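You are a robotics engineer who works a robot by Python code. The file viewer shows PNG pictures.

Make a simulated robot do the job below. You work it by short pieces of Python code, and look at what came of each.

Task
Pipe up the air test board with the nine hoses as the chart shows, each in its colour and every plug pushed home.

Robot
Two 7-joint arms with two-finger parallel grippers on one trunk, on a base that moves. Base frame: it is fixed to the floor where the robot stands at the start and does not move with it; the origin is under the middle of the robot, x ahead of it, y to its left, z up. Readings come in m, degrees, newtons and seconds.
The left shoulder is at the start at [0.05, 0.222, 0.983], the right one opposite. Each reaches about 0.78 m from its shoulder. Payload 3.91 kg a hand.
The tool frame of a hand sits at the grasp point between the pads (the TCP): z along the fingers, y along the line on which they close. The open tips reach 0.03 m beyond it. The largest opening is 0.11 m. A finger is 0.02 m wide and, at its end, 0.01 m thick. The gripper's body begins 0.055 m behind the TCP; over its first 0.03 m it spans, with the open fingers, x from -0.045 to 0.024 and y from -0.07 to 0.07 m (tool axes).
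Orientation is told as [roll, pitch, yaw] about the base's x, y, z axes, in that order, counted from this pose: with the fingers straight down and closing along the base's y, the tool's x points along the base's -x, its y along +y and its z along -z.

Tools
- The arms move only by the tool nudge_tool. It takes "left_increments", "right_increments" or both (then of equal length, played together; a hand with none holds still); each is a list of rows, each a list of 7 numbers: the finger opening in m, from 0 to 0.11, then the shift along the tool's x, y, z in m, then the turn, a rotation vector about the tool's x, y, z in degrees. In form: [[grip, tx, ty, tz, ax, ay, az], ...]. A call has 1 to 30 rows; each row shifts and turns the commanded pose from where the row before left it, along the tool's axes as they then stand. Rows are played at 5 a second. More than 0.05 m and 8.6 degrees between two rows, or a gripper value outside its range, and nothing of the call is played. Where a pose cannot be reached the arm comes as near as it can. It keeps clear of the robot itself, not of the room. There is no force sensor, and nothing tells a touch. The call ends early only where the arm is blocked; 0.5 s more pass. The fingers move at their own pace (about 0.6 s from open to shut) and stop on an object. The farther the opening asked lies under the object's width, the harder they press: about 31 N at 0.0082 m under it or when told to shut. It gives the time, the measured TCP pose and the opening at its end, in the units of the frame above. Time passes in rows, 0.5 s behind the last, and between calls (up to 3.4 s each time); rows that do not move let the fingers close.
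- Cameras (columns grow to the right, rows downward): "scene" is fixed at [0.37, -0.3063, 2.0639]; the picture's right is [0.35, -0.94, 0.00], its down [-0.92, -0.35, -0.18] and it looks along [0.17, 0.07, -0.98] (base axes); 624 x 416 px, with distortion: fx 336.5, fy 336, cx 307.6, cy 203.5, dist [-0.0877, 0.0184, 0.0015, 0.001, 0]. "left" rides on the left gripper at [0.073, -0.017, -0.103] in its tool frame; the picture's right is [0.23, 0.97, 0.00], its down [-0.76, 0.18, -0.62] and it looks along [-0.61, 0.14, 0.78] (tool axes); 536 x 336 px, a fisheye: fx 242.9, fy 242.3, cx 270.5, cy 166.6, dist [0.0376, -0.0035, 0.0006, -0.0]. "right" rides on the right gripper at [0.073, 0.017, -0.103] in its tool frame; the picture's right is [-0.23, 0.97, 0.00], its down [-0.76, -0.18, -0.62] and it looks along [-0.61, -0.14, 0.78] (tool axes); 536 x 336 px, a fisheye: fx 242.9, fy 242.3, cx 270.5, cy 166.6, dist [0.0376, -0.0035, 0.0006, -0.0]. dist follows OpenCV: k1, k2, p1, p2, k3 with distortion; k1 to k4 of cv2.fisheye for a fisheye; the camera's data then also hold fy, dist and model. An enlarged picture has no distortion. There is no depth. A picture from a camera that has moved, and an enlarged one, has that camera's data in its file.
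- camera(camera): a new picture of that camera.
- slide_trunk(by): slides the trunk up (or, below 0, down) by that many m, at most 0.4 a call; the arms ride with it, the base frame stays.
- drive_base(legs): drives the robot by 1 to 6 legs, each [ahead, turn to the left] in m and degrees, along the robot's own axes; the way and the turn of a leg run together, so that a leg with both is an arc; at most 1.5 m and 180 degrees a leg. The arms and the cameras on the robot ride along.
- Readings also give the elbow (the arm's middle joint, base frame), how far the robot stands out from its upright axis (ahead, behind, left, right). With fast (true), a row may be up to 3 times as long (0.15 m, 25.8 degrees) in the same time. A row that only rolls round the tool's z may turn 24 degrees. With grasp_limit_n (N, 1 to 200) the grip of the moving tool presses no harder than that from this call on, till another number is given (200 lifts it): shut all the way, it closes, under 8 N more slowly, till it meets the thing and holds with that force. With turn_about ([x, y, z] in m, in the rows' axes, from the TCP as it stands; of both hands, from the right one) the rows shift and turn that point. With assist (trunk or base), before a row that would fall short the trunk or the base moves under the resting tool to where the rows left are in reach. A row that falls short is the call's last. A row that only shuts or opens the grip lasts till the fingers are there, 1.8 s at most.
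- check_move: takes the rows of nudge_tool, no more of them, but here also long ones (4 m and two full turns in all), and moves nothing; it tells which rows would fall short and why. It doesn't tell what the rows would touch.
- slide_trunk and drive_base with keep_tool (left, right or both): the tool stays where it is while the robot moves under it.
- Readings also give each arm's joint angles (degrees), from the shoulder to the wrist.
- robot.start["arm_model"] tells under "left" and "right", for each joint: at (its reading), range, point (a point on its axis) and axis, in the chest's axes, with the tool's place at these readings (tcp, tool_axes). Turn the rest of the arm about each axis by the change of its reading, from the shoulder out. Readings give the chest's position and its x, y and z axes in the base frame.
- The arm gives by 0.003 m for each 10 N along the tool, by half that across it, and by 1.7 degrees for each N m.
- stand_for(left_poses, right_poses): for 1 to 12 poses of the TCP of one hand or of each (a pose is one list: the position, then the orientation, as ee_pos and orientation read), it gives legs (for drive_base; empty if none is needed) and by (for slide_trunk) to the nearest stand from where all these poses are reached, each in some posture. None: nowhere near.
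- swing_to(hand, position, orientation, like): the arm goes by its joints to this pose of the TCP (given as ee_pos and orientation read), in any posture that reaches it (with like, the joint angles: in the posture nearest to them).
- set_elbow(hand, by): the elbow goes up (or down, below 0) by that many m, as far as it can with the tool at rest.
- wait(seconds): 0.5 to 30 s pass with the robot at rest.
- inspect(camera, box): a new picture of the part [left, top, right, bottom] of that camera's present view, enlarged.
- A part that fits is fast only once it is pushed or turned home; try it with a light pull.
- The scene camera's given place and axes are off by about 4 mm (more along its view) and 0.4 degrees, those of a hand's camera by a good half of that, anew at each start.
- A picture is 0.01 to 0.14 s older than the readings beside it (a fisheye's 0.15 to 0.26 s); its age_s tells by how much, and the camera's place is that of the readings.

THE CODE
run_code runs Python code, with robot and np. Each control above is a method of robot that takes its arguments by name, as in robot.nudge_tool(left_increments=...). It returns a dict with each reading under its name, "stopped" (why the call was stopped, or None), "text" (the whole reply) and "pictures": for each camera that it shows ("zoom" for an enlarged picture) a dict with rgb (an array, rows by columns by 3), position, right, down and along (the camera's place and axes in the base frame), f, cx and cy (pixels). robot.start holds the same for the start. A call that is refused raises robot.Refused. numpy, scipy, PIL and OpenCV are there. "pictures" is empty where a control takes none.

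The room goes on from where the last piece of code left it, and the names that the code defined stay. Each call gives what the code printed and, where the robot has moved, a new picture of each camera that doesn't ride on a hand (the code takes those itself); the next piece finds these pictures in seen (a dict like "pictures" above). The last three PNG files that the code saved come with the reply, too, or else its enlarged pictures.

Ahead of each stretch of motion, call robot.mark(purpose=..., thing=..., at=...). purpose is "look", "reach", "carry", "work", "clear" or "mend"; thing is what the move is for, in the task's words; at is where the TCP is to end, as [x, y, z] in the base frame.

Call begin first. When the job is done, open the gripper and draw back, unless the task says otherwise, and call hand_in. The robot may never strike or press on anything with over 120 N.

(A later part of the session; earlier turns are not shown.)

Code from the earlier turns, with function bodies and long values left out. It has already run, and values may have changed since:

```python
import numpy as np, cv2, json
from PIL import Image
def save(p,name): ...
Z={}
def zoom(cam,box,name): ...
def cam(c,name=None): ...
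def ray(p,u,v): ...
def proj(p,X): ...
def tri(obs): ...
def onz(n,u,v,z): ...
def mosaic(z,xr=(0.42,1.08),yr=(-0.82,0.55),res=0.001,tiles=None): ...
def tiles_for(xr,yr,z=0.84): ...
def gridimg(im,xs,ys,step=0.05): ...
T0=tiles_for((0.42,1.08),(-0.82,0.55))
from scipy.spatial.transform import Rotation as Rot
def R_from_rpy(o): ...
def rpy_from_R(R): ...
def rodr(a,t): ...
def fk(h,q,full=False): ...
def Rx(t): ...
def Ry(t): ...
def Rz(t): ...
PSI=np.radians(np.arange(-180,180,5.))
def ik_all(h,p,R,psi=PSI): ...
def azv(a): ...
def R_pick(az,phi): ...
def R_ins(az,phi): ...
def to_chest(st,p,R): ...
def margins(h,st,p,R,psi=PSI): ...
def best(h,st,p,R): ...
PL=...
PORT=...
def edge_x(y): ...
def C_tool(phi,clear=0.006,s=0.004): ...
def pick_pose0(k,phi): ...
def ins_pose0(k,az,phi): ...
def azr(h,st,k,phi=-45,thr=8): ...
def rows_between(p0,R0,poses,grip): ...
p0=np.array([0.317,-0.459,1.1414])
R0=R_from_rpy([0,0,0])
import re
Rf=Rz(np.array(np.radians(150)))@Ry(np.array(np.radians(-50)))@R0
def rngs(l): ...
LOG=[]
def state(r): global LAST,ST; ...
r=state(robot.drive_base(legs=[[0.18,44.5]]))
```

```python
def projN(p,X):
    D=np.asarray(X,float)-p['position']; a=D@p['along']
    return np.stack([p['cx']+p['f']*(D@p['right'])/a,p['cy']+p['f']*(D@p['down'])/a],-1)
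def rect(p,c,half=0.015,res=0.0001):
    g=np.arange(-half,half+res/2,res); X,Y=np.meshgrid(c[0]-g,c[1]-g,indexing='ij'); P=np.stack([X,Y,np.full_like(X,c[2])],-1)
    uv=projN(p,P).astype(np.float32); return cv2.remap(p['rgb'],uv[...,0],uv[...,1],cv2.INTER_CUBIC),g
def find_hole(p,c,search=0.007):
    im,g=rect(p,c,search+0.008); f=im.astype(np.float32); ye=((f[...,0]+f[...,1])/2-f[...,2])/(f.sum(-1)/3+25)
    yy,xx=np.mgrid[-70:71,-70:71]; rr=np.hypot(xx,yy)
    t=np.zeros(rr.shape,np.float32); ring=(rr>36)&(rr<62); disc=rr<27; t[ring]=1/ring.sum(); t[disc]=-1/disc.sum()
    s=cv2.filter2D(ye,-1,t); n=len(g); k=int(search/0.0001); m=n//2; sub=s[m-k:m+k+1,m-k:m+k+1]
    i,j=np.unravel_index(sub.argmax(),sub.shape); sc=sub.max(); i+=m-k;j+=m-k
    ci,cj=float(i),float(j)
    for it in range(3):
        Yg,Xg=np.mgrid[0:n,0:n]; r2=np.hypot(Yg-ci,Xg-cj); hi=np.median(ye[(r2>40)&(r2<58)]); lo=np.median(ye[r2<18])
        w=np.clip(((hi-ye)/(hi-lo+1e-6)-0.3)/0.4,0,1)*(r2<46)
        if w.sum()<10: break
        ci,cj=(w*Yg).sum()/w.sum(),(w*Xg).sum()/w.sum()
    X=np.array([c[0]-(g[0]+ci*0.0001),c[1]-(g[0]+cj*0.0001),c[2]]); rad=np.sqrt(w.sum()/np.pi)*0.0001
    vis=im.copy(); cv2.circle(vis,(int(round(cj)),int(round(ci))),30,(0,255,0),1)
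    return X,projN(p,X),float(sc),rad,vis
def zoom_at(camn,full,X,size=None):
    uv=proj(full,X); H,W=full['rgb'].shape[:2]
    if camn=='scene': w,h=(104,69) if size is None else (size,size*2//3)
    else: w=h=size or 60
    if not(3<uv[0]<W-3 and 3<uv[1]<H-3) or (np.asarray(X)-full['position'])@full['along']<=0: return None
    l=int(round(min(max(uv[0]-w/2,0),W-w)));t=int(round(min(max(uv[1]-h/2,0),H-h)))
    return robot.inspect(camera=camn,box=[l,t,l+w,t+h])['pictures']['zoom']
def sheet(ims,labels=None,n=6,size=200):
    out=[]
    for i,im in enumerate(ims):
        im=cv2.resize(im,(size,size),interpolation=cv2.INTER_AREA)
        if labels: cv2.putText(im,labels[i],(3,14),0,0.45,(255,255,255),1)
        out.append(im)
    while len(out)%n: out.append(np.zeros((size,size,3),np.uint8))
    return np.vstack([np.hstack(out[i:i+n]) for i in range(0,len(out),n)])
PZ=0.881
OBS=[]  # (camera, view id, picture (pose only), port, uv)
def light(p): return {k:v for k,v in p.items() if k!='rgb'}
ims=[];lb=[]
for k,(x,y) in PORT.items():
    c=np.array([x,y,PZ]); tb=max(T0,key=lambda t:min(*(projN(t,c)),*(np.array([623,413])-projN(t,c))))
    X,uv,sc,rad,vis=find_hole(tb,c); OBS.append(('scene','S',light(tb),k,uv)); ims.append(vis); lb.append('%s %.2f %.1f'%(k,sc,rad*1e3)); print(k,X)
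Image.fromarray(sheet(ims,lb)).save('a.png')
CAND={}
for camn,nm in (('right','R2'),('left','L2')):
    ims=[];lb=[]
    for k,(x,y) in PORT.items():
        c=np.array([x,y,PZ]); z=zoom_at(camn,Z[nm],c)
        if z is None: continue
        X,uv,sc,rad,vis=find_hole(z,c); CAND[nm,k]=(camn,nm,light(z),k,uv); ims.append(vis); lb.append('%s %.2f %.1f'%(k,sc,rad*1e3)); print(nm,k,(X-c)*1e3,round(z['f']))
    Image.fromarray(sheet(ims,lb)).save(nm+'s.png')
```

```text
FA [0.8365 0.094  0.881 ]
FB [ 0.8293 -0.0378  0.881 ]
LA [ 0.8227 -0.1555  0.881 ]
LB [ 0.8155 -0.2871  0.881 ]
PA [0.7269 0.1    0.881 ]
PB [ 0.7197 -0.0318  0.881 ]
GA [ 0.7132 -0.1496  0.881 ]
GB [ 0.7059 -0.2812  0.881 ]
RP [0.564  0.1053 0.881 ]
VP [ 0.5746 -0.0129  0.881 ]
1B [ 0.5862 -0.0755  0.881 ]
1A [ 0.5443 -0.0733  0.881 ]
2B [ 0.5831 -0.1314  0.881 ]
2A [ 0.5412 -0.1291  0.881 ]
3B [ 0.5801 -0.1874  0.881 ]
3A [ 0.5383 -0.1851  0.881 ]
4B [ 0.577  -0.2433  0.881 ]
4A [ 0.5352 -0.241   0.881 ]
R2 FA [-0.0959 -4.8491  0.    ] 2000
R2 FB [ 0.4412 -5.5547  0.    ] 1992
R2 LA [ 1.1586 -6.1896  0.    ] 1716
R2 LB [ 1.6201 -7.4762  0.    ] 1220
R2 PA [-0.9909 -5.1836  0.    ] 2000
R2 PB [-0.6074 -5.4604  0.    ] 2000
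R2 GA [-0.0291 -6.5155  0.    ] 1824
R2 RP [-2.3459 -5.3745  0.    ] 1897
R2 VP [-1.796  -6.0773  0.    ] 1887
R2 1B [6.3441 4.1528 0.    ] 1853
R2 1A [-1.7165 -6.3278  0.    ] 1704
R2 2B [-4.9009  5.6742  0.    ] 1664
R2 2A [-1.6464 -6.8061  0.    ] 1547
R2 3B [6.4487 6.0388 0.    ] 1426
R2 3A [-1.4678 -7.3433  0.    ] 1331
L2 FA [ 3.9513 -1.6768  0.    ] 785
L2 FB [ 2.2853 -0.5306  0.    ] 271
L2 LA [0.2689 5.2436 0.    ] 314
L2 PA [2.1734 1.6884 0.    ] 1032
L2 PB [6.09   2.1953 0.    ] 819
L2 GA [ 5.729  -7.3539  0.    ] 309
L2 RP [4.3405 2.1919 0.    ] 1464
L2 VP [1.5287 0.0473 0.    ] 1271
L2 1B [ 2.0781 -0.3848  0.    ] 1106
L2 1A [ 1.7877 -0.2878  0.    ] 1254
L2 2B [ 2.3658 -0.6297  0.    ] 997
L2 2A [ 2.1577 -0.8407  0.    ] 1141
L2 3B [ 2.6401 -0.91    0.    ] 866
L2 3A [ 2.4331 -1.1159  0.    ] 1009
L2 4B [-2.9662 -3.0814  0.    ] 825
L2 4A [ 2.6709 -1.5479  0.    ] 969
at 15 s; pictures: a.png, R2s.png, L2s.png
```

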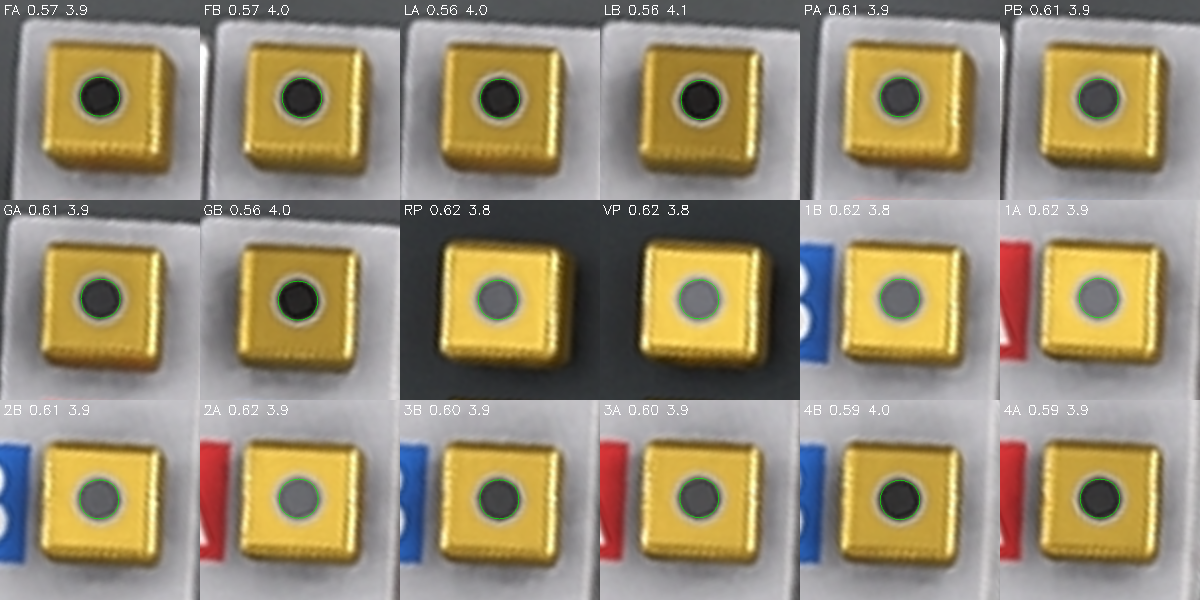

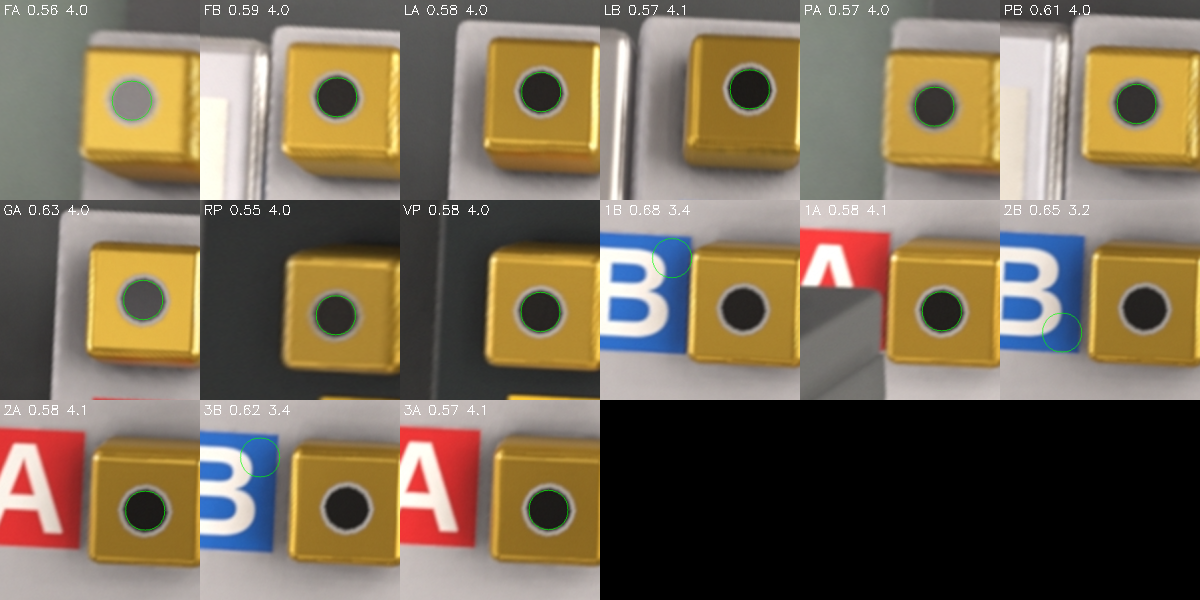

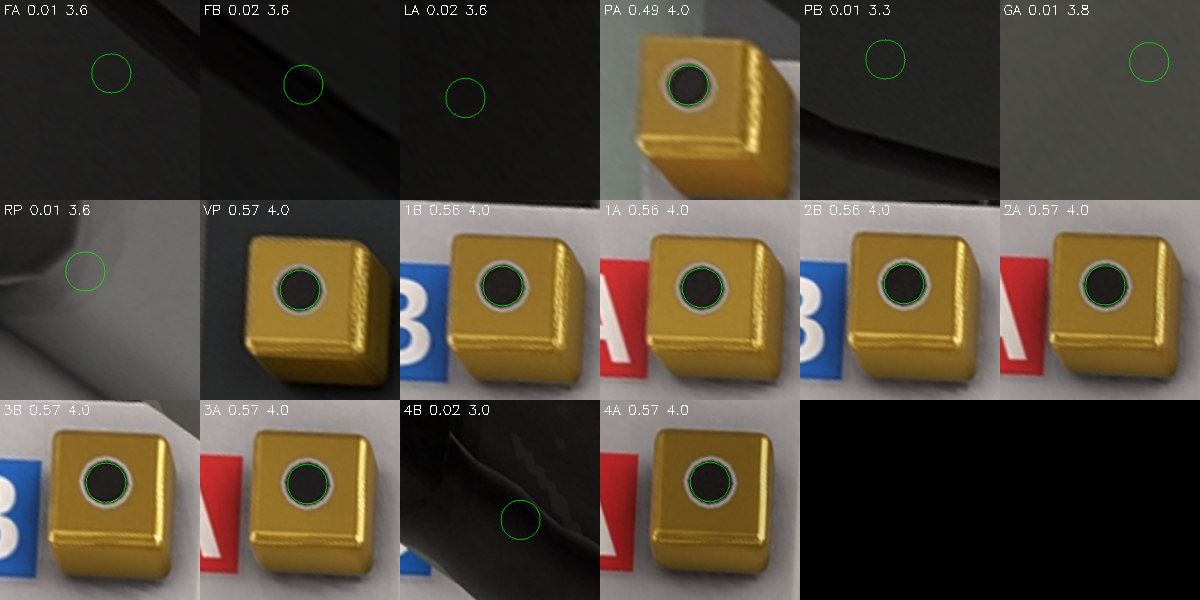

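```python
def find_hole(p,c,search=0.007):
    im,g=rect(p,c,search+0.008); f=im.astype(np.float32); ye=np.clip((np.minimum(f[...,0],f[...,1]*1.2)-f[...,2])/(f.sum(-1)/3+25),0,2)
    yy,xx=np.mgrid[-70:71,-70:71]; rr=np.hypot(xx,yy)
    t=np.zeros(rr.shape,np.float32); ring=(rr>42)&(rr<64); disc=rr<34; t[ring]=1/ring.sum(); t[disc]=-1/disc.sum()
    s=cv2.filter2D(ye,-1,t); n=len(g); k=int(search/0.0001); m=n//2; sub=s[m-k:m+k+1,m-k:m+k+1]
    i,j=np.unravel_index(sub.argmax(),sub.shape); sc=sub.max(); i+=m-k;j+=m-k
    ci,cj=float(i),float(j); Yg,Xg=np.mgrid[0:n,0:n]
    for it in range(3):
        r2=np.hypot(Yg-ci,Xg-cj); hi=np.median(ye[(r2>46)&(r2<60)]); lo=np.median(ye[r2<18])
        w=np.clip(((hi-ye)/(hi-lo+1e-6)-0.3)/0.4,0,1)*(r2<50)
        if w.sum()<10: break
        ci,cj=(w*Yg).sum()/w.sum(),(w*Xg).sum()/w.sum()
    X=np.array([c[0]-(g[0]+ci*0.0001),c[1]-(g[0]+cj*0.0001),c[2]]); rad=np.sqrt(w.sum()/np.pi)*0.0001
    vis=im.copy(); cv2.circle(vis,(int(round(cj)),int(round(ci))),39,(0,255,0),1)
    return X,projN(p,X),float(sc),rad,vis
OBS=[o for o in OBS if o[0]=='scene']
def observe_ports(camn,nm,full,keys,off=(0,0,0),pic=None,search=0.007,fix=None):
    ims=[];lb=[]
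    for k in keys:
        c=np.array([*PORT[k],PZ])+off; z=pic if pic is not None else zoom_at(camn,full,c)
        if z is None: continue
        X,uv,sc,rad,vis=find_hole(z,c,search)
        ok=sc>0.4 and 0.0036<rad<0.0043
        if ok: OBS.append((camn,nm,light(z),k,uv))
        ims.append(vis); lb.append('%s %.2f %.1f %s'%(k,sc,rad*1e3,'' if ok else 'X'))
    return ims,lb
i1,l1=observe_ports('right','R2',Z['R2'],PORT,(0,-0.005,0))
i2,l2=observe_ports('left','L2',Z['L2'],['PA','VP','1A','1B','2A','2B','3A','3B','4A'])
i3,l3=observe_ports('left','L0',None,['RP','VP','1A','1B','2A','2B','3A','3B'],pic=Z['Lz0'])
i4,l4=observe_ports('right','R0',None,['RP','VP','1A','1B','2A','PA'],pic=Z['Rz0'])
Image.fromarray(sheet(i1+i2+i3+i4,l1+l2+l3+l4,10,130)).save('a.png')
# board layout
sp={o[3]:onz(o[2],*o[4],PZ) for o in OBS if o[0]=='scene'}
th=np.mean([np.arctan2(*(sp[a]-sp[b])[[1,0]])-np.pi/2 for a,b in [('FA','LB'),('PA','GB')]]); print(np.degrees(th))
for k in sp: print(k,(Rz(np.array(-th))@(sp[k]-sp['1A']))[:2]*1e3)
for h,nm in (('left','L2'),('right','R2')):
    p=Z[nm]; R=R_from_rpy(LAST[h+'_orientation']); e=np.array(LAST[h+'_ee_pos']); print(h,R.T@(p['position']-e),R.T@p['right'],R.T@p['along'])
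    pc,Rc=fk(h,LAST[h+'_joint angles']); B=np.array(LAST['chest axes']).T; print(B@pc+LAST['chest position']-e)
for h,nm in (('left','L0'),('right','R0')):
    p=Z[nm]; R=R_from_rpy(robot.start[h+'_orientation']); e=np.array(robot.start[h+'_ee_pos']); print(h,R.T@(p['position']-e),R.T@p['right'],R.T@p['along'])
```

```text
-3.1451807796056372
FA [282.5905 183.0294]
FB [282.6466  51.0865]
LA [282.5732 -66.846 ]
LB [ 282.5444 -198.6091]
PA [172.826  183.0044]
PB [172.853   51.0664]
GA [172.8384 -66.8992]
GB [ 172.8721 -198.7796]
RP [  9.9469 179.4556]
VP [26.9704 61.99  ]
1B [41.9553  0.0593]
1A [0. 0.]
2B [ 41.9769 -55.909 ]
2A [  0.0052 -55.9382]
3B [  42.0234 -111.9738]
3A [   0.1472 -112.0233]
4B [  42.0559 -167.9355]
4A [   0.1521 -167.9623]
left [ 0.0717 -0.0167 -0.1036] [ 0.2275  0.9739 -0.0005] [-0.6075  0.1422  0.7816]
[-0.001   0.001   0.0002]
right [ 0.0752  0.0189 -0.1026] [-0.2256  0.9742  0.0002] [-0.6065 -0.1405  0.7826]
[-0.0011 -0.0005  0.0009]
left [ 0.0732 -0.0163 -0.1036] [0.2284 0.9736 0.0017] [-0.6082  0.1413  0.7811]
right [ 0.0744  0.0158 -0.102 ] [-0.2247  0.9744 -0.0008] [-0.6073 -0.1394  0.7821]
at 15 s; pictures: a.png
```

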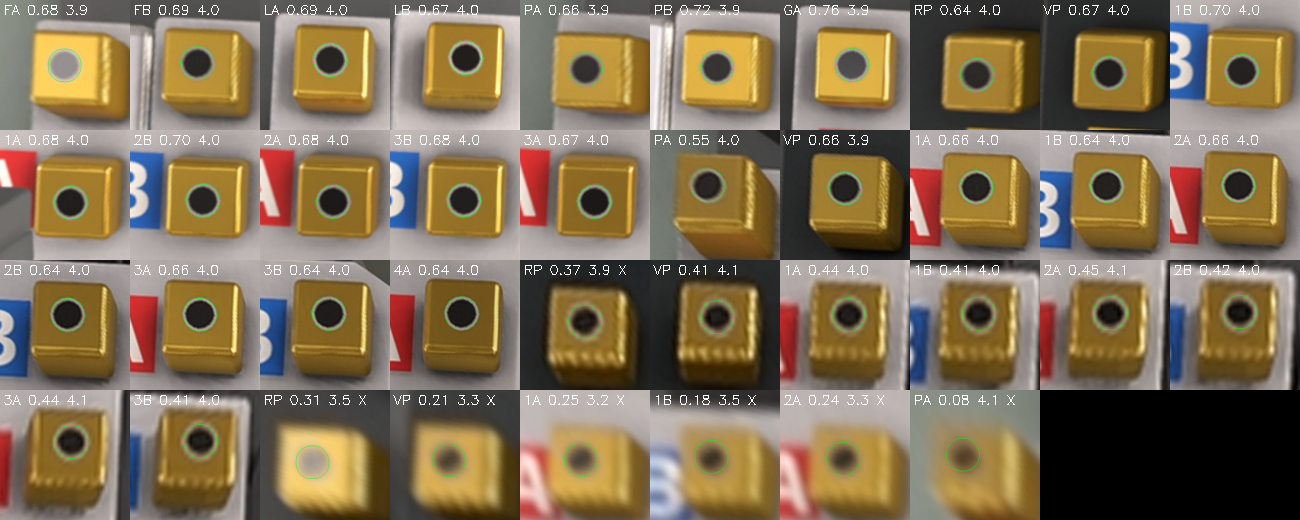

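```python
from scipy.optimize import least_squares
LAY={'FA':(283,183),'FB':(283,51),'LA':(283,-67),'LB':(283,-199),'PA':(173,183),'PB':(173,51),'GA':(173,-67),'GB':(173,-199),'RP':(10,179.5),'VP':(27,62)}
for i in range(4): LAY['%dA'%(i+1)]=(0,-56*i); LAY['%dB'%(i+1)]=(42,-56*i)
def grp(k): return 0 if k[0] in '1234' else (2 if k=='RP' else 3 if k=='VP' else 1)
def camR(p):
    M=np.stack([p['right'],p['down'],p['along']],1); U,_,V=np.linalg.svd(M); return U@V
def apply_err(p,e):
    R=camR(p); q=dict(p); q['position']=np.array(p['position'])+R@e[:3]; R2=R@Rot.from_rotvec(e[3:]).as_matrix(); q['right'],q['down'],q['along']=R2.T; return q
def port_xyz(k,b):
    return np.array([b[0],b[1],b[2]+([0,b[4],b[5],b[6]][grp(k)])])+Rz(np.array(b[3]))@np.array([*LAY[k],0])*1e-3
CAL=dict(b=np.array([0.5443,-0.0733,0.881,th,0,0,0]),scene=np.zeros(6),left=np.zeros(6),right=np.zeros(6),views={})
def bundle(verbose=True):
    views=sorted({o[1] for o in OBS if o[0]!='scene'})
    x0=np.concatenate([CAL['b'],CAL['scene'],CAL['left'],CAL['right']]+[CAL['views'].get(v,np.zeros(6)) for v in views])
    G={}
    for o in OBS: G.setdefault((o[0],o[1]),[]).append(o)
    pre={g:(camR(os[0][2]),np.array(os[0][2]['position']),np.array([[(o[4][0]-o[2]['cx'])/o[2]['f'],(o[4][1]-o[2]['cy'])/o[2]['f']] for o in os]),np.array([max(0.35/o[2]['f'],0.0002) for o in os]),[o[3] for o in os]) for g,os in G.items()}
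    def f(x,rep=False):
        b=x[:7];E={'scene':x[7:13],'left':x[13:19],'right':x[19:25]};r=[];P={k:port_xyz(k,b) for k in LAY}
        for (c,v),(R,t,n,s,ks) in pre.items():
            e=E[c]+(x[25+6*views.index(v):31+6*views.index(v)] if c!='scene' else 0)
            D=(np.array([P[k] for k in ks])-t-R@e[:3])@(R@Rot.from_rotvec(e[3:]).as_matrix()); rr=(D[:,:2]/D[:,2:]-n)/s[:,None]; r.append(rr.ravel())
            if rep: print(c,v,len(ks),'rms',np.sqrt((rr**2).mean()).round(2),(e-E[c])[:3]*1e3)
        r.append(b[4:]/0.002); r.append(E['scene']/np.array([.003,.003,.005,.005,.005,.005]))
        for c in ('left','right'): r.append(E[c]/np.array([.0015]*3+[.003]*3))
        r.append((x[25:].reshape(-1,6)/np.array([.0009]*3+[.001]*3)).ravel())
        return np.concatenate(r)
    s=least_squares(f,x0,x_scale=1e-3,loss='soft_l1',f_scale=3); x=s.x
    CAL.update(b=x[:7],scene=x[7:13],left=x[13:19],right=x[19:25],views={v:x[25+6*i:31+6*i] for i,v in enumerate(views)})
    sd=np.sqrt(np.diag(np.linalg.inv(s.jac.T@s.jac)))
    if verbose:
        f(x,True); print('board',x[:7],'sd',sd[:7]*1e3)
        for i,c in enumerate(('scene','left','right')): print(c,CAL[c]*1e3,'sd',sd[7+6*i:13+6*i]*1e3)
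bundle()
def PX(k): return port_xyz(k,CAL['b'])
def cor(p,camn): return apply_err(p,CAL[camn])
```

```text
scene S 18 rms 0.16 [0. 0. 0.]
right R2 15 rms 0.55 [-0.0481  0.5781  0.7542]
left L2 9 rms 0.39 [ 0.4083 -0.1627 -0.0989]
left L0 7 rms 0.14 [-0.5669  0.0961 -0.1034]
board [ 0.5448 -0.0764  0.8832 -0.0518 -0.     -0.0001  0.    ] sd [0.8743 0.9094 1.2602 1.99   0.2141 0.1983 0.1339]
scene [ 0.2985  0.5769 -3.5155  0.6464  2.4356 -2.7947] sd [1.836  1.9461 1.4193 1.5883 1.4761 1.9852]
left [-0.4215 -0.1845 -0.566  -0.3895 -1.4641  3.019 ] sd [0.8859 1.044  1.111  1.3385 1.6281 1.8507]
right [-0.1338  1.6754  2.2574 -2.8993 -0.9417  0.7906] sd [1.0022 1.168  1.2429 1.064  1.5913 1.771 ]
at 15 s; pictures: none, as the robot has not moved
```

```python
Z['S1']=cam('scene')
c=np.array([0.972,-0.225,0.831])
zr=zoom_at('right',Z['R2'],c,56); Z['zr']=zr
zs=zoom_at('scene',Z['S1'],c,60); Z['zs']=zs
print(zr['f'],zs['f'])
Image.fromarray(cv2.resize(zr['rgb'],None,fx=2,fy=2,interpolation=cv2.INTER_CUBIC)).save('a.png')
Image.fromarray(cv2.resize(zs['rgb'],None,fx=2,fy=2,interpolation=cv2.INTER_CUBIC)).save('b.png')
zoom('right',[140,80,420,220],'fingers')
```

```text
1248.2 3370.4
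fingers 399.4 245.3 301.7 (536, 536, 3)
at 15 s; pictures: a.png, b.png, fingers.png
```

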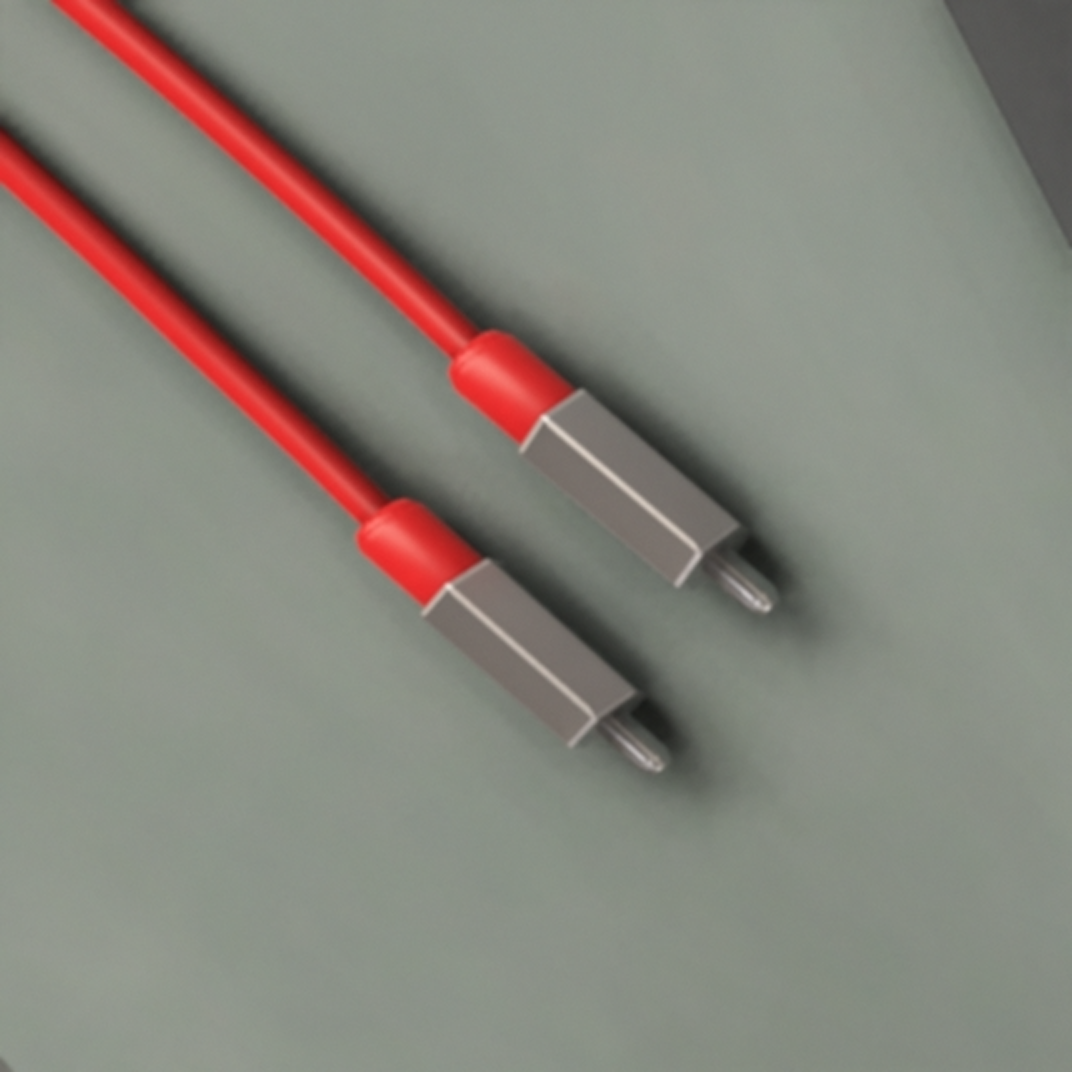

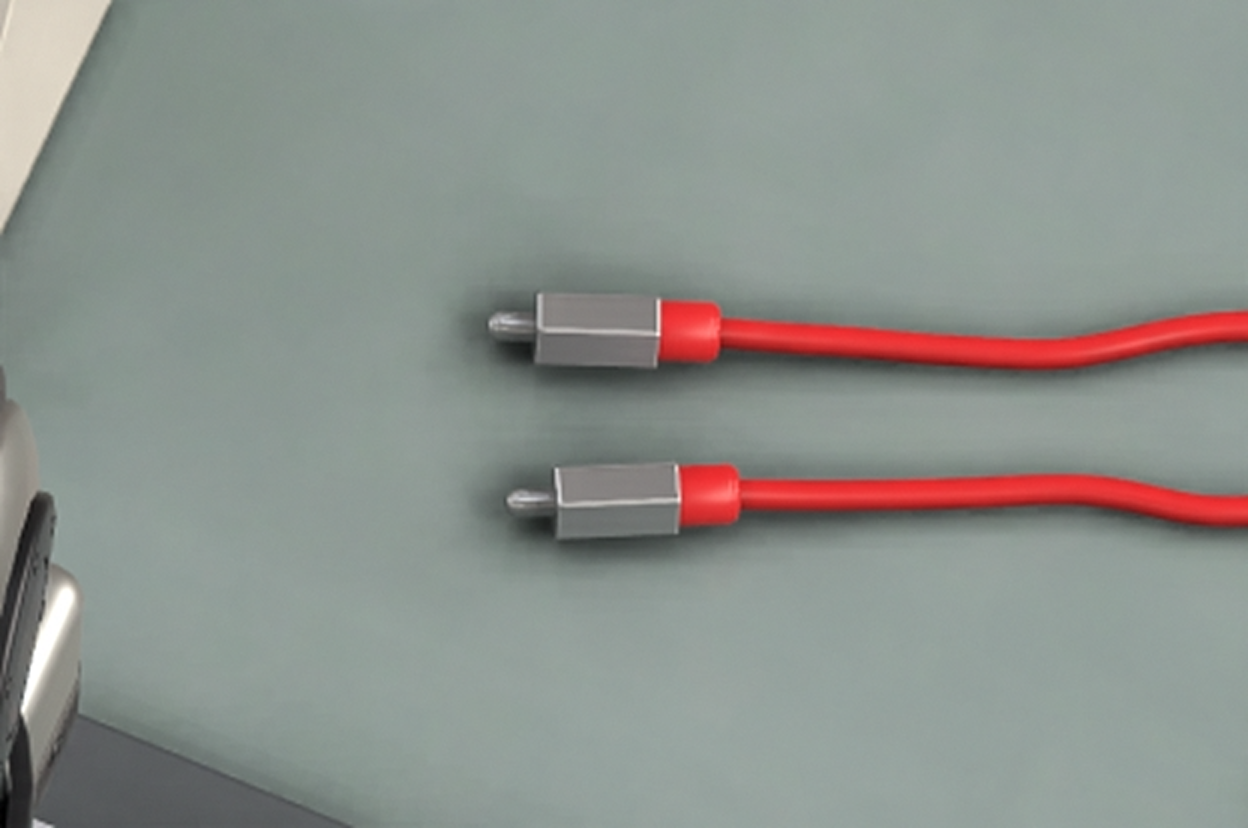

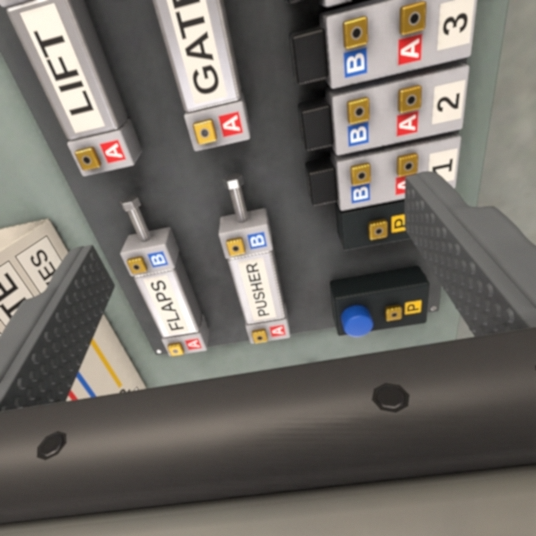

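```python
def corv(p,camn,view=None):
    return apply_err(p,CAL[camn]+(CAL['views'][view] if view in CAL['views'] else 0))
a=corv(Z['zr'],'right','R2'); b=corv(Z['zs'],'scene')
def t2(pa,pb): return tri([(a,pa[0]/2-.25,pa[1]/2-.25),(b,pb[0]/2-.25,pb[1]/2-.25)])
pts={'b_rear_top':t2((545,417),(678,499)),'b_front_top':t2((700,553),(560,504)),'b_tip':t2((771,611),(506,502)),'b_hose':t2((470,352),(741,494)),
'a_rear_top':t2((449,586),(658,333)),'a_front_top':t2((596,718),(541,328)),'a_tip':t2((666,769),(489,325)),'a_hose':t2((378,519),(722,333)),
'b_rear_far':t2((521,451),(679,463)),'b_front_far':t2((679,587),(555,468)),'b_rear_near':t2((583,390),(679,533)),'b_front_near':t2((742,528),(557,539))}
for k,v in pts.items(): print(k,v)
d=lambda i,j:np.linalg.norm(pts[i][0]-pts[j][0])
print(d('b_rear_top','b_front_top'),d('a_rear_top','a_front_top'),d('b_tip','b_hose'),d('a_tip','a_hose'),d('b_rear_far','b_rear_near'),d('b_front_far','b_front_near'))
```

```text
b_rear_top (array([ 0.9611, -0.243 ,  0.8348]), [0.0001, 0.0001])
b_front_top (array([ 0.9513, -0.2216,  0.8361]), [0.0002, 0.0002])
b_tip (array([ 0.9502, -0.2113,  0.8313]), [0.0001, 0.0001])
b_hose (array([ 0.9693, -0.2535,  0.8293]), [0.0004, 0.0004])
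a_rear_top (array([ 0.9923, -0.2276,  0.8354]), [0.0, 0.0])
a_front_top (array([ 0.9852, -0.2055,  0.8351]), [0.0002, 0.0002])
a_tip (array([ 0.9853, -0.1952,  0.8287]), [0.0002, 0.0002])
a_hose (array([ 0.9994, -0.2386,  0.8303]), [0.0005, 0.0005])
b_rear_far (array([ 0.9691, -0.2404,  0.8333]), [0.0002, 0.0002])
b_front_far (array([ 0.9583, -0.2182,  0.8356]), [0.0001, 0.0001])
b_rear_near (array([ 0.9576, -0.2449,  0.8285]), [0.0003, 0.0003])
b_front_near (array([ 0.9473, -0.2229,  0.8296]), [0.0004, 0.0004])
0.023553734155672894 0.02315551536639553 0.04633684771297347 0.04563750207039386 0.013248545920039599 0.013320769292402331
at 15 s; pictures: none, as the robot has not moved
```

```python
zoom('right',[110,125,210,225],'fL'); zoom('right',[345,85,455,195],'fR')
```

```text
fL 1022.4 795.1 225.1 (536, 536, 3)
fR 827.8 -262.2 385.6 (536, 536, 3)
at 15 s; pictures: fL.png, fR.png
```

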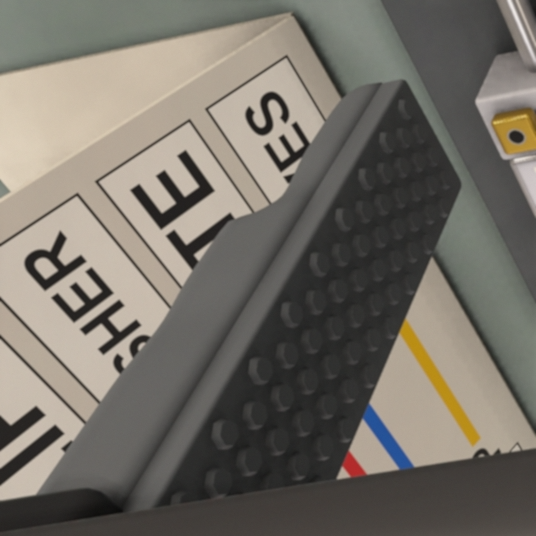

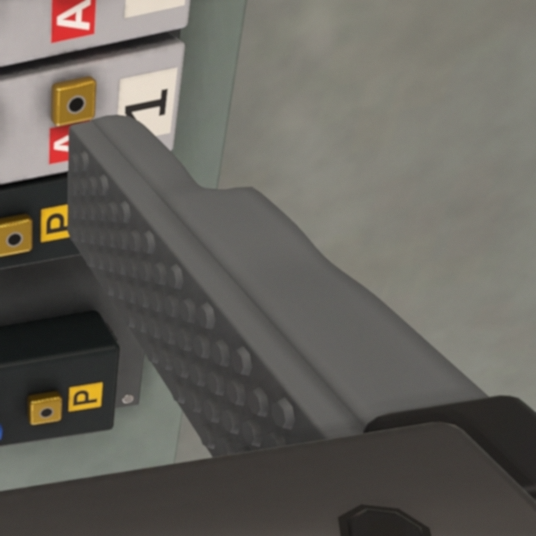

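```python
def mount(h):
    sg=1 if h=='right' else -1
    rt=np.array([-0.2260*sg,0.9741,0]); al=np.array([-0.6071,-0.1408*sg,0.7821]); rt/=np.linalg.norm(rt); al-=rt*(al@rt); al/=np.linalg.norm(al)
    return dict(position=np.array([0.0733,0.017*sg,-0.103]),right=rt,down=np.cross(al,rt),along=al)
def intool(p,h,cal=True):
    q=dict(p); q.update(mount(h)); return apply_err(q,CAL[h]) if cal else q
def onplane(p,u,v,n,d):
    o,r=ray(p,u,v); n=np.asarray(n,float); return o+r*(d-o@n)/(r@n)
for cal in (False,True):
    a=intool(Z['fL'],'right',cal);b=intool(Z['fR'],'right',cal)
    print('L',[onplane(a,*uv,[0,1,0],-0.055)*1e3 for uv in [(404,81),(461,185),(433,256),(338,478),(160,505)]])
    print('R',[onplane(b,*uv,[0,1,0],0.055)*1e3 for uv in [(70,127),(70,238),(215,455),(325,438)]])
    zt=onplane(a,404,81,[0,1,0],-0.055)[0]
    print('outer L',[onplane(a,*uv,[1,0,0],zt)*1e3 for uv in [(380,83),(352,92),(272,207),(232,221),(150,337),(42,492)]])
    print('outer R',[onplane(b,*uv,[1,0,0],zt)*1e3 for uv in [(90,119),(132,119),(202,187),(252,188),(330,262),(485,396)]])
```

```text
L [array([ 12.4014, -55.    ,  25.1978]), array([ -6.8346, -55.    ,  25.4037]), array([ -7.3274, -55.    ,   8.8773]), array([ -7.3371, -55.    , -30.0902]), array([ 12.0959, -55.    , -47.5768])]
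R [array([16.0722, 55.    , 18.5768]), array([-2.53  , 55.    , 17.5329]), array([ -1.7116,  55.    , -34.6727]), array([ 15.795 ,  55.    , -50.6409])]
outer L [array([ 12.4014, -59.1236,  26.2111]), array([ 12.4014, -63.222 ,  25.2332]), array([ 12.4014, -64.0524,  -1.9447]), array([ 12.4014, -68.931 ,  -3.3635]), array([ 12.4014, -69.1303, -23.6468]), array([ 12.4014, -69.141 , -44.014 ])]
outer R [array([12.4014, 60.9629, 27.7136]), array([12.4014, 66.3018, 24.52  ]), array([12.4014, 66.4917, -0.0432]), array([12.4014, 71.5288, -2.7767]), array([ 12.4014,  71.1513, -21.6355]), array([ 12.4014,  71.6336, -45.5445])]
L [array([ 10.3071, -55.    ,  24.0331]), array([ -8.6553, -55.    ,  24.1429]), array([ -9.1122, -55.    ,   7.8556]), array([ -9.0537, -55.    , -30.5691]), array([ 10.1501, -55.    , -47.7533])]
R [array([11.669 , 55.    , 22.1338]), array([-7.428 , 55.    , 21.0817]), array([ -6.3438,  55.    , -32.5124]), array([ 11.6774,  55.    , -48.8587])]
outer L [array([ 10.3071, -59.0739,  25.0341]), array([ 10.3071, -63.1285,  24.0811]), array([ 10.3071, -64.0245,  -2.6265]), array([ 10.3071, -68.8593,  -4.0174]), array([ 10.3071, -69.1173, -23.998 ]), array([ 10.3071, -69.1887, -44.0985])]
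outer R [array([10.3071, 59.3594, 26.3096]), array([10.3071, 64.6215, 23.1744]), array([10.3071, 64.8838, -0.9021]), array([10.3071, 69.8534, -3.59  ]), array([ 10.3071,  69.5436, -22.1137]), array([ 10.3071,  70.0983, -45.644 ])]
at 15 s; pictures: none, as the robot has not moved
```

```python
def show_sols(h,st,p,R,step=3):
    Q,m=margins(h,st,p,R); pc,Rc=to_chest(st,p,R); _,E=ik_all(h,pc,Rc)
    B=Rz(np.array(np.radians(st[2])))
    for b in (0,1):
        for i in range(0,len(PSI),step):
            if m[b,i]>0: print(b,int(round(np.degrees(PSI[i]))),np.round(Q[b,i]).astype(int),'m',int(m[b,i]),'elbow',np.round(B@E[i]+[st[0],st[1],st[3]],2))
st=(0.203,-0.473,88,1.21)
print('pick');show_sols('right',st,*pick_pose0('R4b',-45))
for az in (-75,-50): print('ins',az);show_sols('right',st,*ins_pose0('4A',az,-45))
print('GA');show_sols('right',st,*ins_pose0('GA',-75,-45))
```

```text
pick
ins -75
0 -120 [  99   52 -135  106  109  -91   28] m 12 elbow [ 0.66 -0.24  1.23]
0 -105 [  81   59 -111  106  101 -102   31] m 12 elbow [ 0.68 -0.27  1.18]
0 -90 [  58   60  -82  106   92 -114   33] m 0 elbow [ 0.68 -0.3   1.12]
1 -120 [  99   52 -135  106  -71   91 -152] m 12 elbow [ 0.66 -0.24  1.23]
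1 -105 [  81   59 -111  106  -79  102 -149] m 12 elbow [ 0.68 -0.27  1.18]
1 -90 [  58   60  -82  106  -88  114 -147] m 0 elbow [ 0.68 -0.3   1.12]
ins -50
0 -120 [  99   45 -136  114   98  -93   22] m 11 elbow [ 0.64 -0.22  1.23]
0 -105 [  83   53 -116  114   90 -105   23] m 9 elbow [ 0.66 -0.25  1.18]
1 -120 [  99   45 -136  114  -82   93 -158] m 11 elbow [ 0.64 -0.22  1.23]
1 -105 [  83   53 -116  114  -90  105 -157] m 9 elbow [ 0.66 -0.25  1.18]
GA
0 -135 [  96   48 -142   62  110  -96  -13] m 4 elbow [ 0.65 -0.23  1.22]
0 -120 [  87   53 -122   62   97 -103  -11] m 11 elbow [ 0.66 -0.25  1.19]
0 -105 [  75   56  -99   62   84 -111  -11] m 4 elbow [ 0.67 -0.26  1.16]
0 45 [  53    1   58   62  -86 -110  -76] m 5 elbow [ 0.46 -0.19  1.04]
0 60 [  59   -2   71   62  -99 -102  -76] m 12 elbow [ 0.44 -0.17  1.06]
0 75 [  67   -4   85   62 -111  -95  -74] m 19 elbow [ 0.44 -0.16  1.09]
0 90 [  74   -4   98   62 -124  -88  -70] m 19 elbow [ 0.44 -0.14  1.13]
0 105 [  82   -2  112   62 -137  -82  -65] m 21 elbow [ 0.45 -0.14  1.16]
0 120 [  88    2  125   62 -151  -77  -59] m 12 elbow [ 0.46 -0.14  1.19]
1 -135 [  96   48 -142   62  -70   96  167] m 4 elbow [ 0.65 -0.23  1.22]
1 -120 [  87   53 -122   62  -83  103  169] m 3 elbow [ 0.66 -0.25  1.19]
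1 -105 [ 75  56 -99  62 -96 111 169] m 3 elbow [ 0.67 -0.26  1.16]
1 45 [ 53   1  58  62  94 110 104] m 5 elbow [ 0.46 -0.19  1.04]
1 60 [ 59  -2  71  62  81 102 104] m 12 elbow [ 0.44 -0.17  1.06]
1 75 [ 67  -4  85  62  69  95 106] m 19 elbow [ 0.44 -0.16  1.09]
1 90 [ 74  -4  98  62  56  88 110] m 19 elbow [ 0.44 -0.14  1.13]
1 105 [ 82  -2 112  62  43  82 115] m 21 elbow [ 0.45 -0.14  1.16]
1 120 [ 88   2 125  62  29  77 121] m 22 elbow [ 0.46 -0.14  1.19]
1 135 [ 94   7 137  62  14  74 129] m 9 elbow [ 0.49 -0.14  1.22]
at 15 s; pictures: none, as the robot has not moved
```

```python
_ik1=ik_all
def ik_all(h,p,R,psi=PSI):
    Q,E=_ik1(h,p,R,psi)
    if Q is None: return None,None
    w=lambda x:(x+180)%360-180
    Q2=Q.copy(); Q2[...,0]=w(Q[...,0]+180); Q2[...,1]=180-Q[...,1]; Q2[...,2]=w(Q[...,2]+180)
    return np.concatenate([Q,Q2]),E
def show_sols(h,st,p,R,step=3):
    Q,m=margins(h,st,p,R)
    if Q is None: print('out of reach');return
    pc,Rc=to_chest(st,p,R); _,E=ik_all(h,pc,Rc)
    B=Rz(np.array(np.radians(st[2])))
    for b in range(4):
        for i in range(0,len(PSI),step):
            if m[b,i]>0: print(b,int(round(np.degrees(PSI[i]))),np.round(Q[b,i]).astype(int),'m',int(m[b,i]),'elbow',np.round(B@E[i]+[st[0],st[1],st[3]],2))
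def comfort(h,st,p,R):
    Q,m=margins(h,st,p,R)
    return 0 if Q is None else int((m>6).any(0).sum()*5)
near=['R4a','R4b','B3a','B3b','R3a','R3b','B4a','B4b','Ya','Yb','B2a','B2b','R2a','R2b','R1b']
for y in (-0.3,-0.39,-0.473,-0.56,-0.65,-0.75):
  for cz in (1.12,1.18,1.24):
    st=(0.203+(y+0.473)*0.035,y,88,cz)
    print(y,cz,' '.join('%s:%3d/%3d'%(k,comfort('right',st,*pick_pose0(k,-45)),comfort('right',st,*pick_pose0(k,-53))) for k in near))
for y in (-0.39,-0.473,-0.56,-0.65,-0.75):
    st=(0.203+(y+0.473)*0.035,y,88,1.22); print(y)
    for k in ('4A','3B','1B','GB','GA','PB','PA','LB'): print('  ',k,' '.join('%3d'%comfort('right',st,*ins_pose0(k,a,-45)) for a in range(-180,180,30)))
```

```text
-0.3 1.12 R4a: 15/ 15 R4b: 20/ 25 B3a: 35/ 40 B3b: 40/ 45 R3a: 45/ 50 R3b: 65/ 60 B4a: 60/ 65 B4b: 70/ 65 Ya: 20/ 20 Yb: 40/ 40 B2a:  0/  0 B2b:  0/  0 R2a:  0/  0 R2b:  0/  0 R1b:  0/  0
-0.3 1.18 R4a: 35/ 30 R4b: 35/ 40 B3a: 80/ 80 B3b:105/110 R3a: 60/ 55 R3b:100/ 90 B4a: 85/ 85 B4b: 85/ 85 Ya: 40/ 30 Yb: 50/ 45 B2a:  0/  0 B2b:  0/  0 R2a:  0/  0 R2b:  0/  0 R1b:  0/  0
-0.3 1.24 R4a: 50/ 40 R4b: 55/ 50 B3a:170/145 B3b:170/170 R3a: 80/ 65 R3b:105/100 B4a: 90/ 85 B4b: 75/ 85 Ya: 45/ 40 Yb: 55/ 50 B2a:  0/  0 B2b:  0/  0 R2a:  0/  0 R2b:  0/  0 R1b:  0/  0
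-0.39 1.12 R4a: 15/ 40 R4b:  5/ 20 B3a:  5/ 20 B3b: 20/  5 R3a: 20/ 20 R3b: 15/  5 B4a: 40/ 35 B4b: 50/ 50 Ya: 10/ 30 Yb:  5/  5 B2a:  0/  0 B2b:  0/110 R2a:  0/ 55 R2b:  0/ 45 R1b:  0/280
-0.39 1.18 R4a:  5/ 15 R4b: 10/  0 B3a: 30/ 15 B3b: 50/ 35 R3a:  5/  5 R3b: 30/ 25 B4a: 45/ 45 B4b: 70/ 70 Ya: 10/  5 Yb: 20/ 10 B2a:  0/  0 B2b:  0/195 R2a:  0/145 R2b:  0/  0 R1b:  0/  0
-0.39 1.24 R4a: 25/ 10 R4b: 30/ 20 B3a: 80/ 65 B3b:100/ 90 R3a: 30/ 20 R3b: 40/ 35 B4a: 55/ 50 B4b: 85/ 70 Ya: 25/ 20 Yb: 35/ 30 B2a:  0/  0 B2b:  0/  0 R2a:  0/  0 R2b:  0/  0 R1b:  0/  0
-0.473 1.12 R4a: 85/ 85 R4b: 50/ 85 B3a: 80/110 B3b: 40/ 80 R3a:125/115 R3b: 55/ 60 B4a: 10/ 15 B4b:  5/ 10 Ya:  0/  0 Yb:  0/  0 B2a:205/270 B2b:120/220 R2a:  0/160 R2b:  0/160 R1b:  0/  0
-0.473 1.18 R4a: 45/ 80 R4b: 25/ 50 B3a: 40/ 75 B3b: 15/ 45 R3a: 50/ 60 R3b: 10/ 25 B4a: 10/  5 B4b: 25/ 20 Ya: 15/ 40 Yb:  5/ 25 B2a:  0/  0 B2b:250/105 R2a:  0/ 55 R2b:  0/ 35 R1b:  0/  0
-0.473 1.24 R4a:  5/ 20 R4b:  5/ 10 B3a: 45/ 45 B3b: 60/ 40 R3a:  0/ 15 R3b: 15/  5 B4a: 30/ 25 B4b: 40/ 35 Ya:  5/  5 Yb: 15/  0 B2a:  0/  0 B2b:  0/  0 R2a:  0/  0 R2b:  0/  0 R1b:  0/  0
-0.56 1.12 R4a:100/110 R4b: 95/  0 B3a:125/130 B3b:110/120 R3a:140/130 R3b:130/120 B4a: 95/ 95 B4b: 45/ 50 Ya:  0/  0 Yb:  0/  0 B2a:240/335 B2b:210/220 R2a:  0/160 R2b:  0/160 R1b:  0/  0
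-0.56 1.18 R4a:125/140 R4b: 70/120 B3a:160/165 B3b: 90/160 R3a:165/155 R3b:150/145 B4a: 35/ 35 B4b: 15/ 20 Ya:  0/  0 Yb:  0/  0 B2a:  0/285 B2b:230/195 R2a:  0/110 R2b:  0/105 R1b:  0/  0
-0.56 1.24 R4a: 55/ 75 R4b: 20/ 35 B3a: 80/125 B3b: 60/ 90 R3a: 55/ 80 R3b: 15/ 35 B4a:  0/  5 B4b: 15/ 10 Ya:  0/ 20 Yb:  0/ 20 B2a:  0/  0 B2b:  0/285 R2a:  0/  0 R2b:  0/  0 R1b:  0/  0
-0.65 1.12 R4a:135/150 R4b:  0/  0 B3a:160/165 B3b:150/155 R3a:170/170 R3b:150/145 B4a:125/  0 B4b:120/  0 Ya:  0/  0 Yb:  0/  0 B2a:280/280 B2b:225/245 R2a:  0/ 70 R2b:  0/115 R1b:  0/  0
-0.65 1.18 R4a:165/175 R4b:150/165 B3a:195/195 B3b:180/185 R3a:180/180 R3b:165/165 B4a:155/150 B4b: 65/ 80 Ya:  0/  0 Yb:  0/  0 B2a:  0/  0 B2b:285/275 R2a:  0/  0 R2b:  0/105 R1b:  0/  0
-0.65 1.24 R4a: 75/115 R4b: 65/ 90 B3a:135/215 B3b:125/240 R3a:105/160 R3b: 85/130 B4a: 35/ 40 B4b: 20/ 25 Ya: 70/ 75 Yb: 25/ 50 B2a:  0/  0 B2b:  0/  0 R2a:  0/  0 R2b:  0/  0 R1b:  0/  0
-0.75 1.12 R4a:185/195 R4b:175/195 B3a:195/200 B3b:195/205 R3a:195/200 R3b:180/185 B4a:165/  0 B4b:145/  0 Ya:  0/120 Yb:  0/  0 B2a:  0/  0 B2b:280/280 R2a:  0/  0 R2b:  0/  0 R1b:  0/  0
-0.75 1.18 R4a:165/185 R4b:135/170 B3a:210/215 B3b:225/235 R3a:205/215 R3b:200/205 B4a:185/185 B4b:170/175 Ya: 95/125 Yb: 95/125 B2a:  0/  0 B2b:  0/  0 R2a:  0/  0 R2b:  0/  0 R1b:  0/  0
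-0.75 1.24 R4a:130/185 R4b:110/145 B3a:160/180 B3b:170/215 R3a:120/155 R3b:115/150 B4a: 80/ 90 B4b: 60/ 75 Ya: 90/100 Yb: 95/110 B2a:  0/  0 B2b:  0/  0 R2a:  0/  0 R2b:  0/  0 R1b:  0/  0
-0.39
   4A 205 145 100  30  20  20   0   0   0   0 145 180
   3B 200 150 120  35  20  15   0   0   0   0 175 210
   1B 160  95  85  60  30  25  20  70   0 145 180 190
   GB 155 165 180 185 110  80   0   0 115 140 170 195
   GA 145  85  90 110  80  45 110 140 250 200 215 210
   PB 105   0   0  85 140  70  65 125 180 255 215 140
   PA   0   0   0   0   0 280 190 115 150 220 275   0
   LB  40  70 110 205 200 250 250 215 165 180 215 155
-0.473
   4A 180 145  70  35  30  20  10   0   0   0 180 210
   3B 180  95  90  50  25  25  20   0   0 140 210 195
   1B 125  90  50  75  45  30  35  75  70 140 185 170
   GB 165 110 100 115  85  55 125   0 210 170 205 210
   GA 100  30  30 100 135  45  50 125 195 240 225 185
   PB   0   0   0   0   0 210 120  90 165 250 220 205
   PA   0   0   0   0   0   0 280 270 225 275 280   0
   LB   0   0  90 135 170 195 240 255 240 215 230 110
-0.56
   4A 165 100  95  45  30  25  25  20   0   0 155 175
   3B 120  95  75  85  30  30  30  75  70 140 180 180
   1B 165   0   0   0   0  85  55  85  75 100 190 180
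   GB 100  70  80 105 120  30  70 140 220 225 215 205
   GA   0   0   0   0 160 140  90  85 175 255 220 170
   PB   0   0   0   0   0   0 275 145 190 215 275   0
   PA   0   0   0   0   0   0   0   0 235 280   0   0
   LB   0   0   0 135 170 150 225 245 265 245 260 140
-0.65
   4A 135  95  60  60  30  30  35  55  70 100 155 160
   3B 140   0   0   0   0  60  45  80  75 115 195 155
   1B   0   0   0   0   0   0 200 120  90 125 235 280
   GB 105   0   0   0 140  70  60 110 180 250 215 145
   GA   0   0   0   0   0   0 225 120 150 200 275   0
   PB   0   0   0   0   0   0   0 275 225 275   0   0
   PA   0   0   0   0   0   0   0   0   0   0   0   0
   LB   0   0   0   0 280 270 185 240 260 290 230   0
-0.75
   4A 180   0   0   0   0 110  65  90  80  75 125 175
   3B   0   0   0   0   0   0 180 105  90 115 220 280
   1B   0   0   0   0   0   0   0 285 225 275 280   0
   GB   0   0   0   0   0 260 140  90 155 240 245 280
   GA   0   0   0   0   0   0   0 275 225 270   0   0
   PB   0   0   0   0   0   0   0   0   0   0   0   0
   PA   0   0   0   0   0   0   0   0   0   0   0   0
   LB   0   0   0   0   0   0 270 205 230 270 280   0
at 15 s; pictures: none, as the robot has not moved
```

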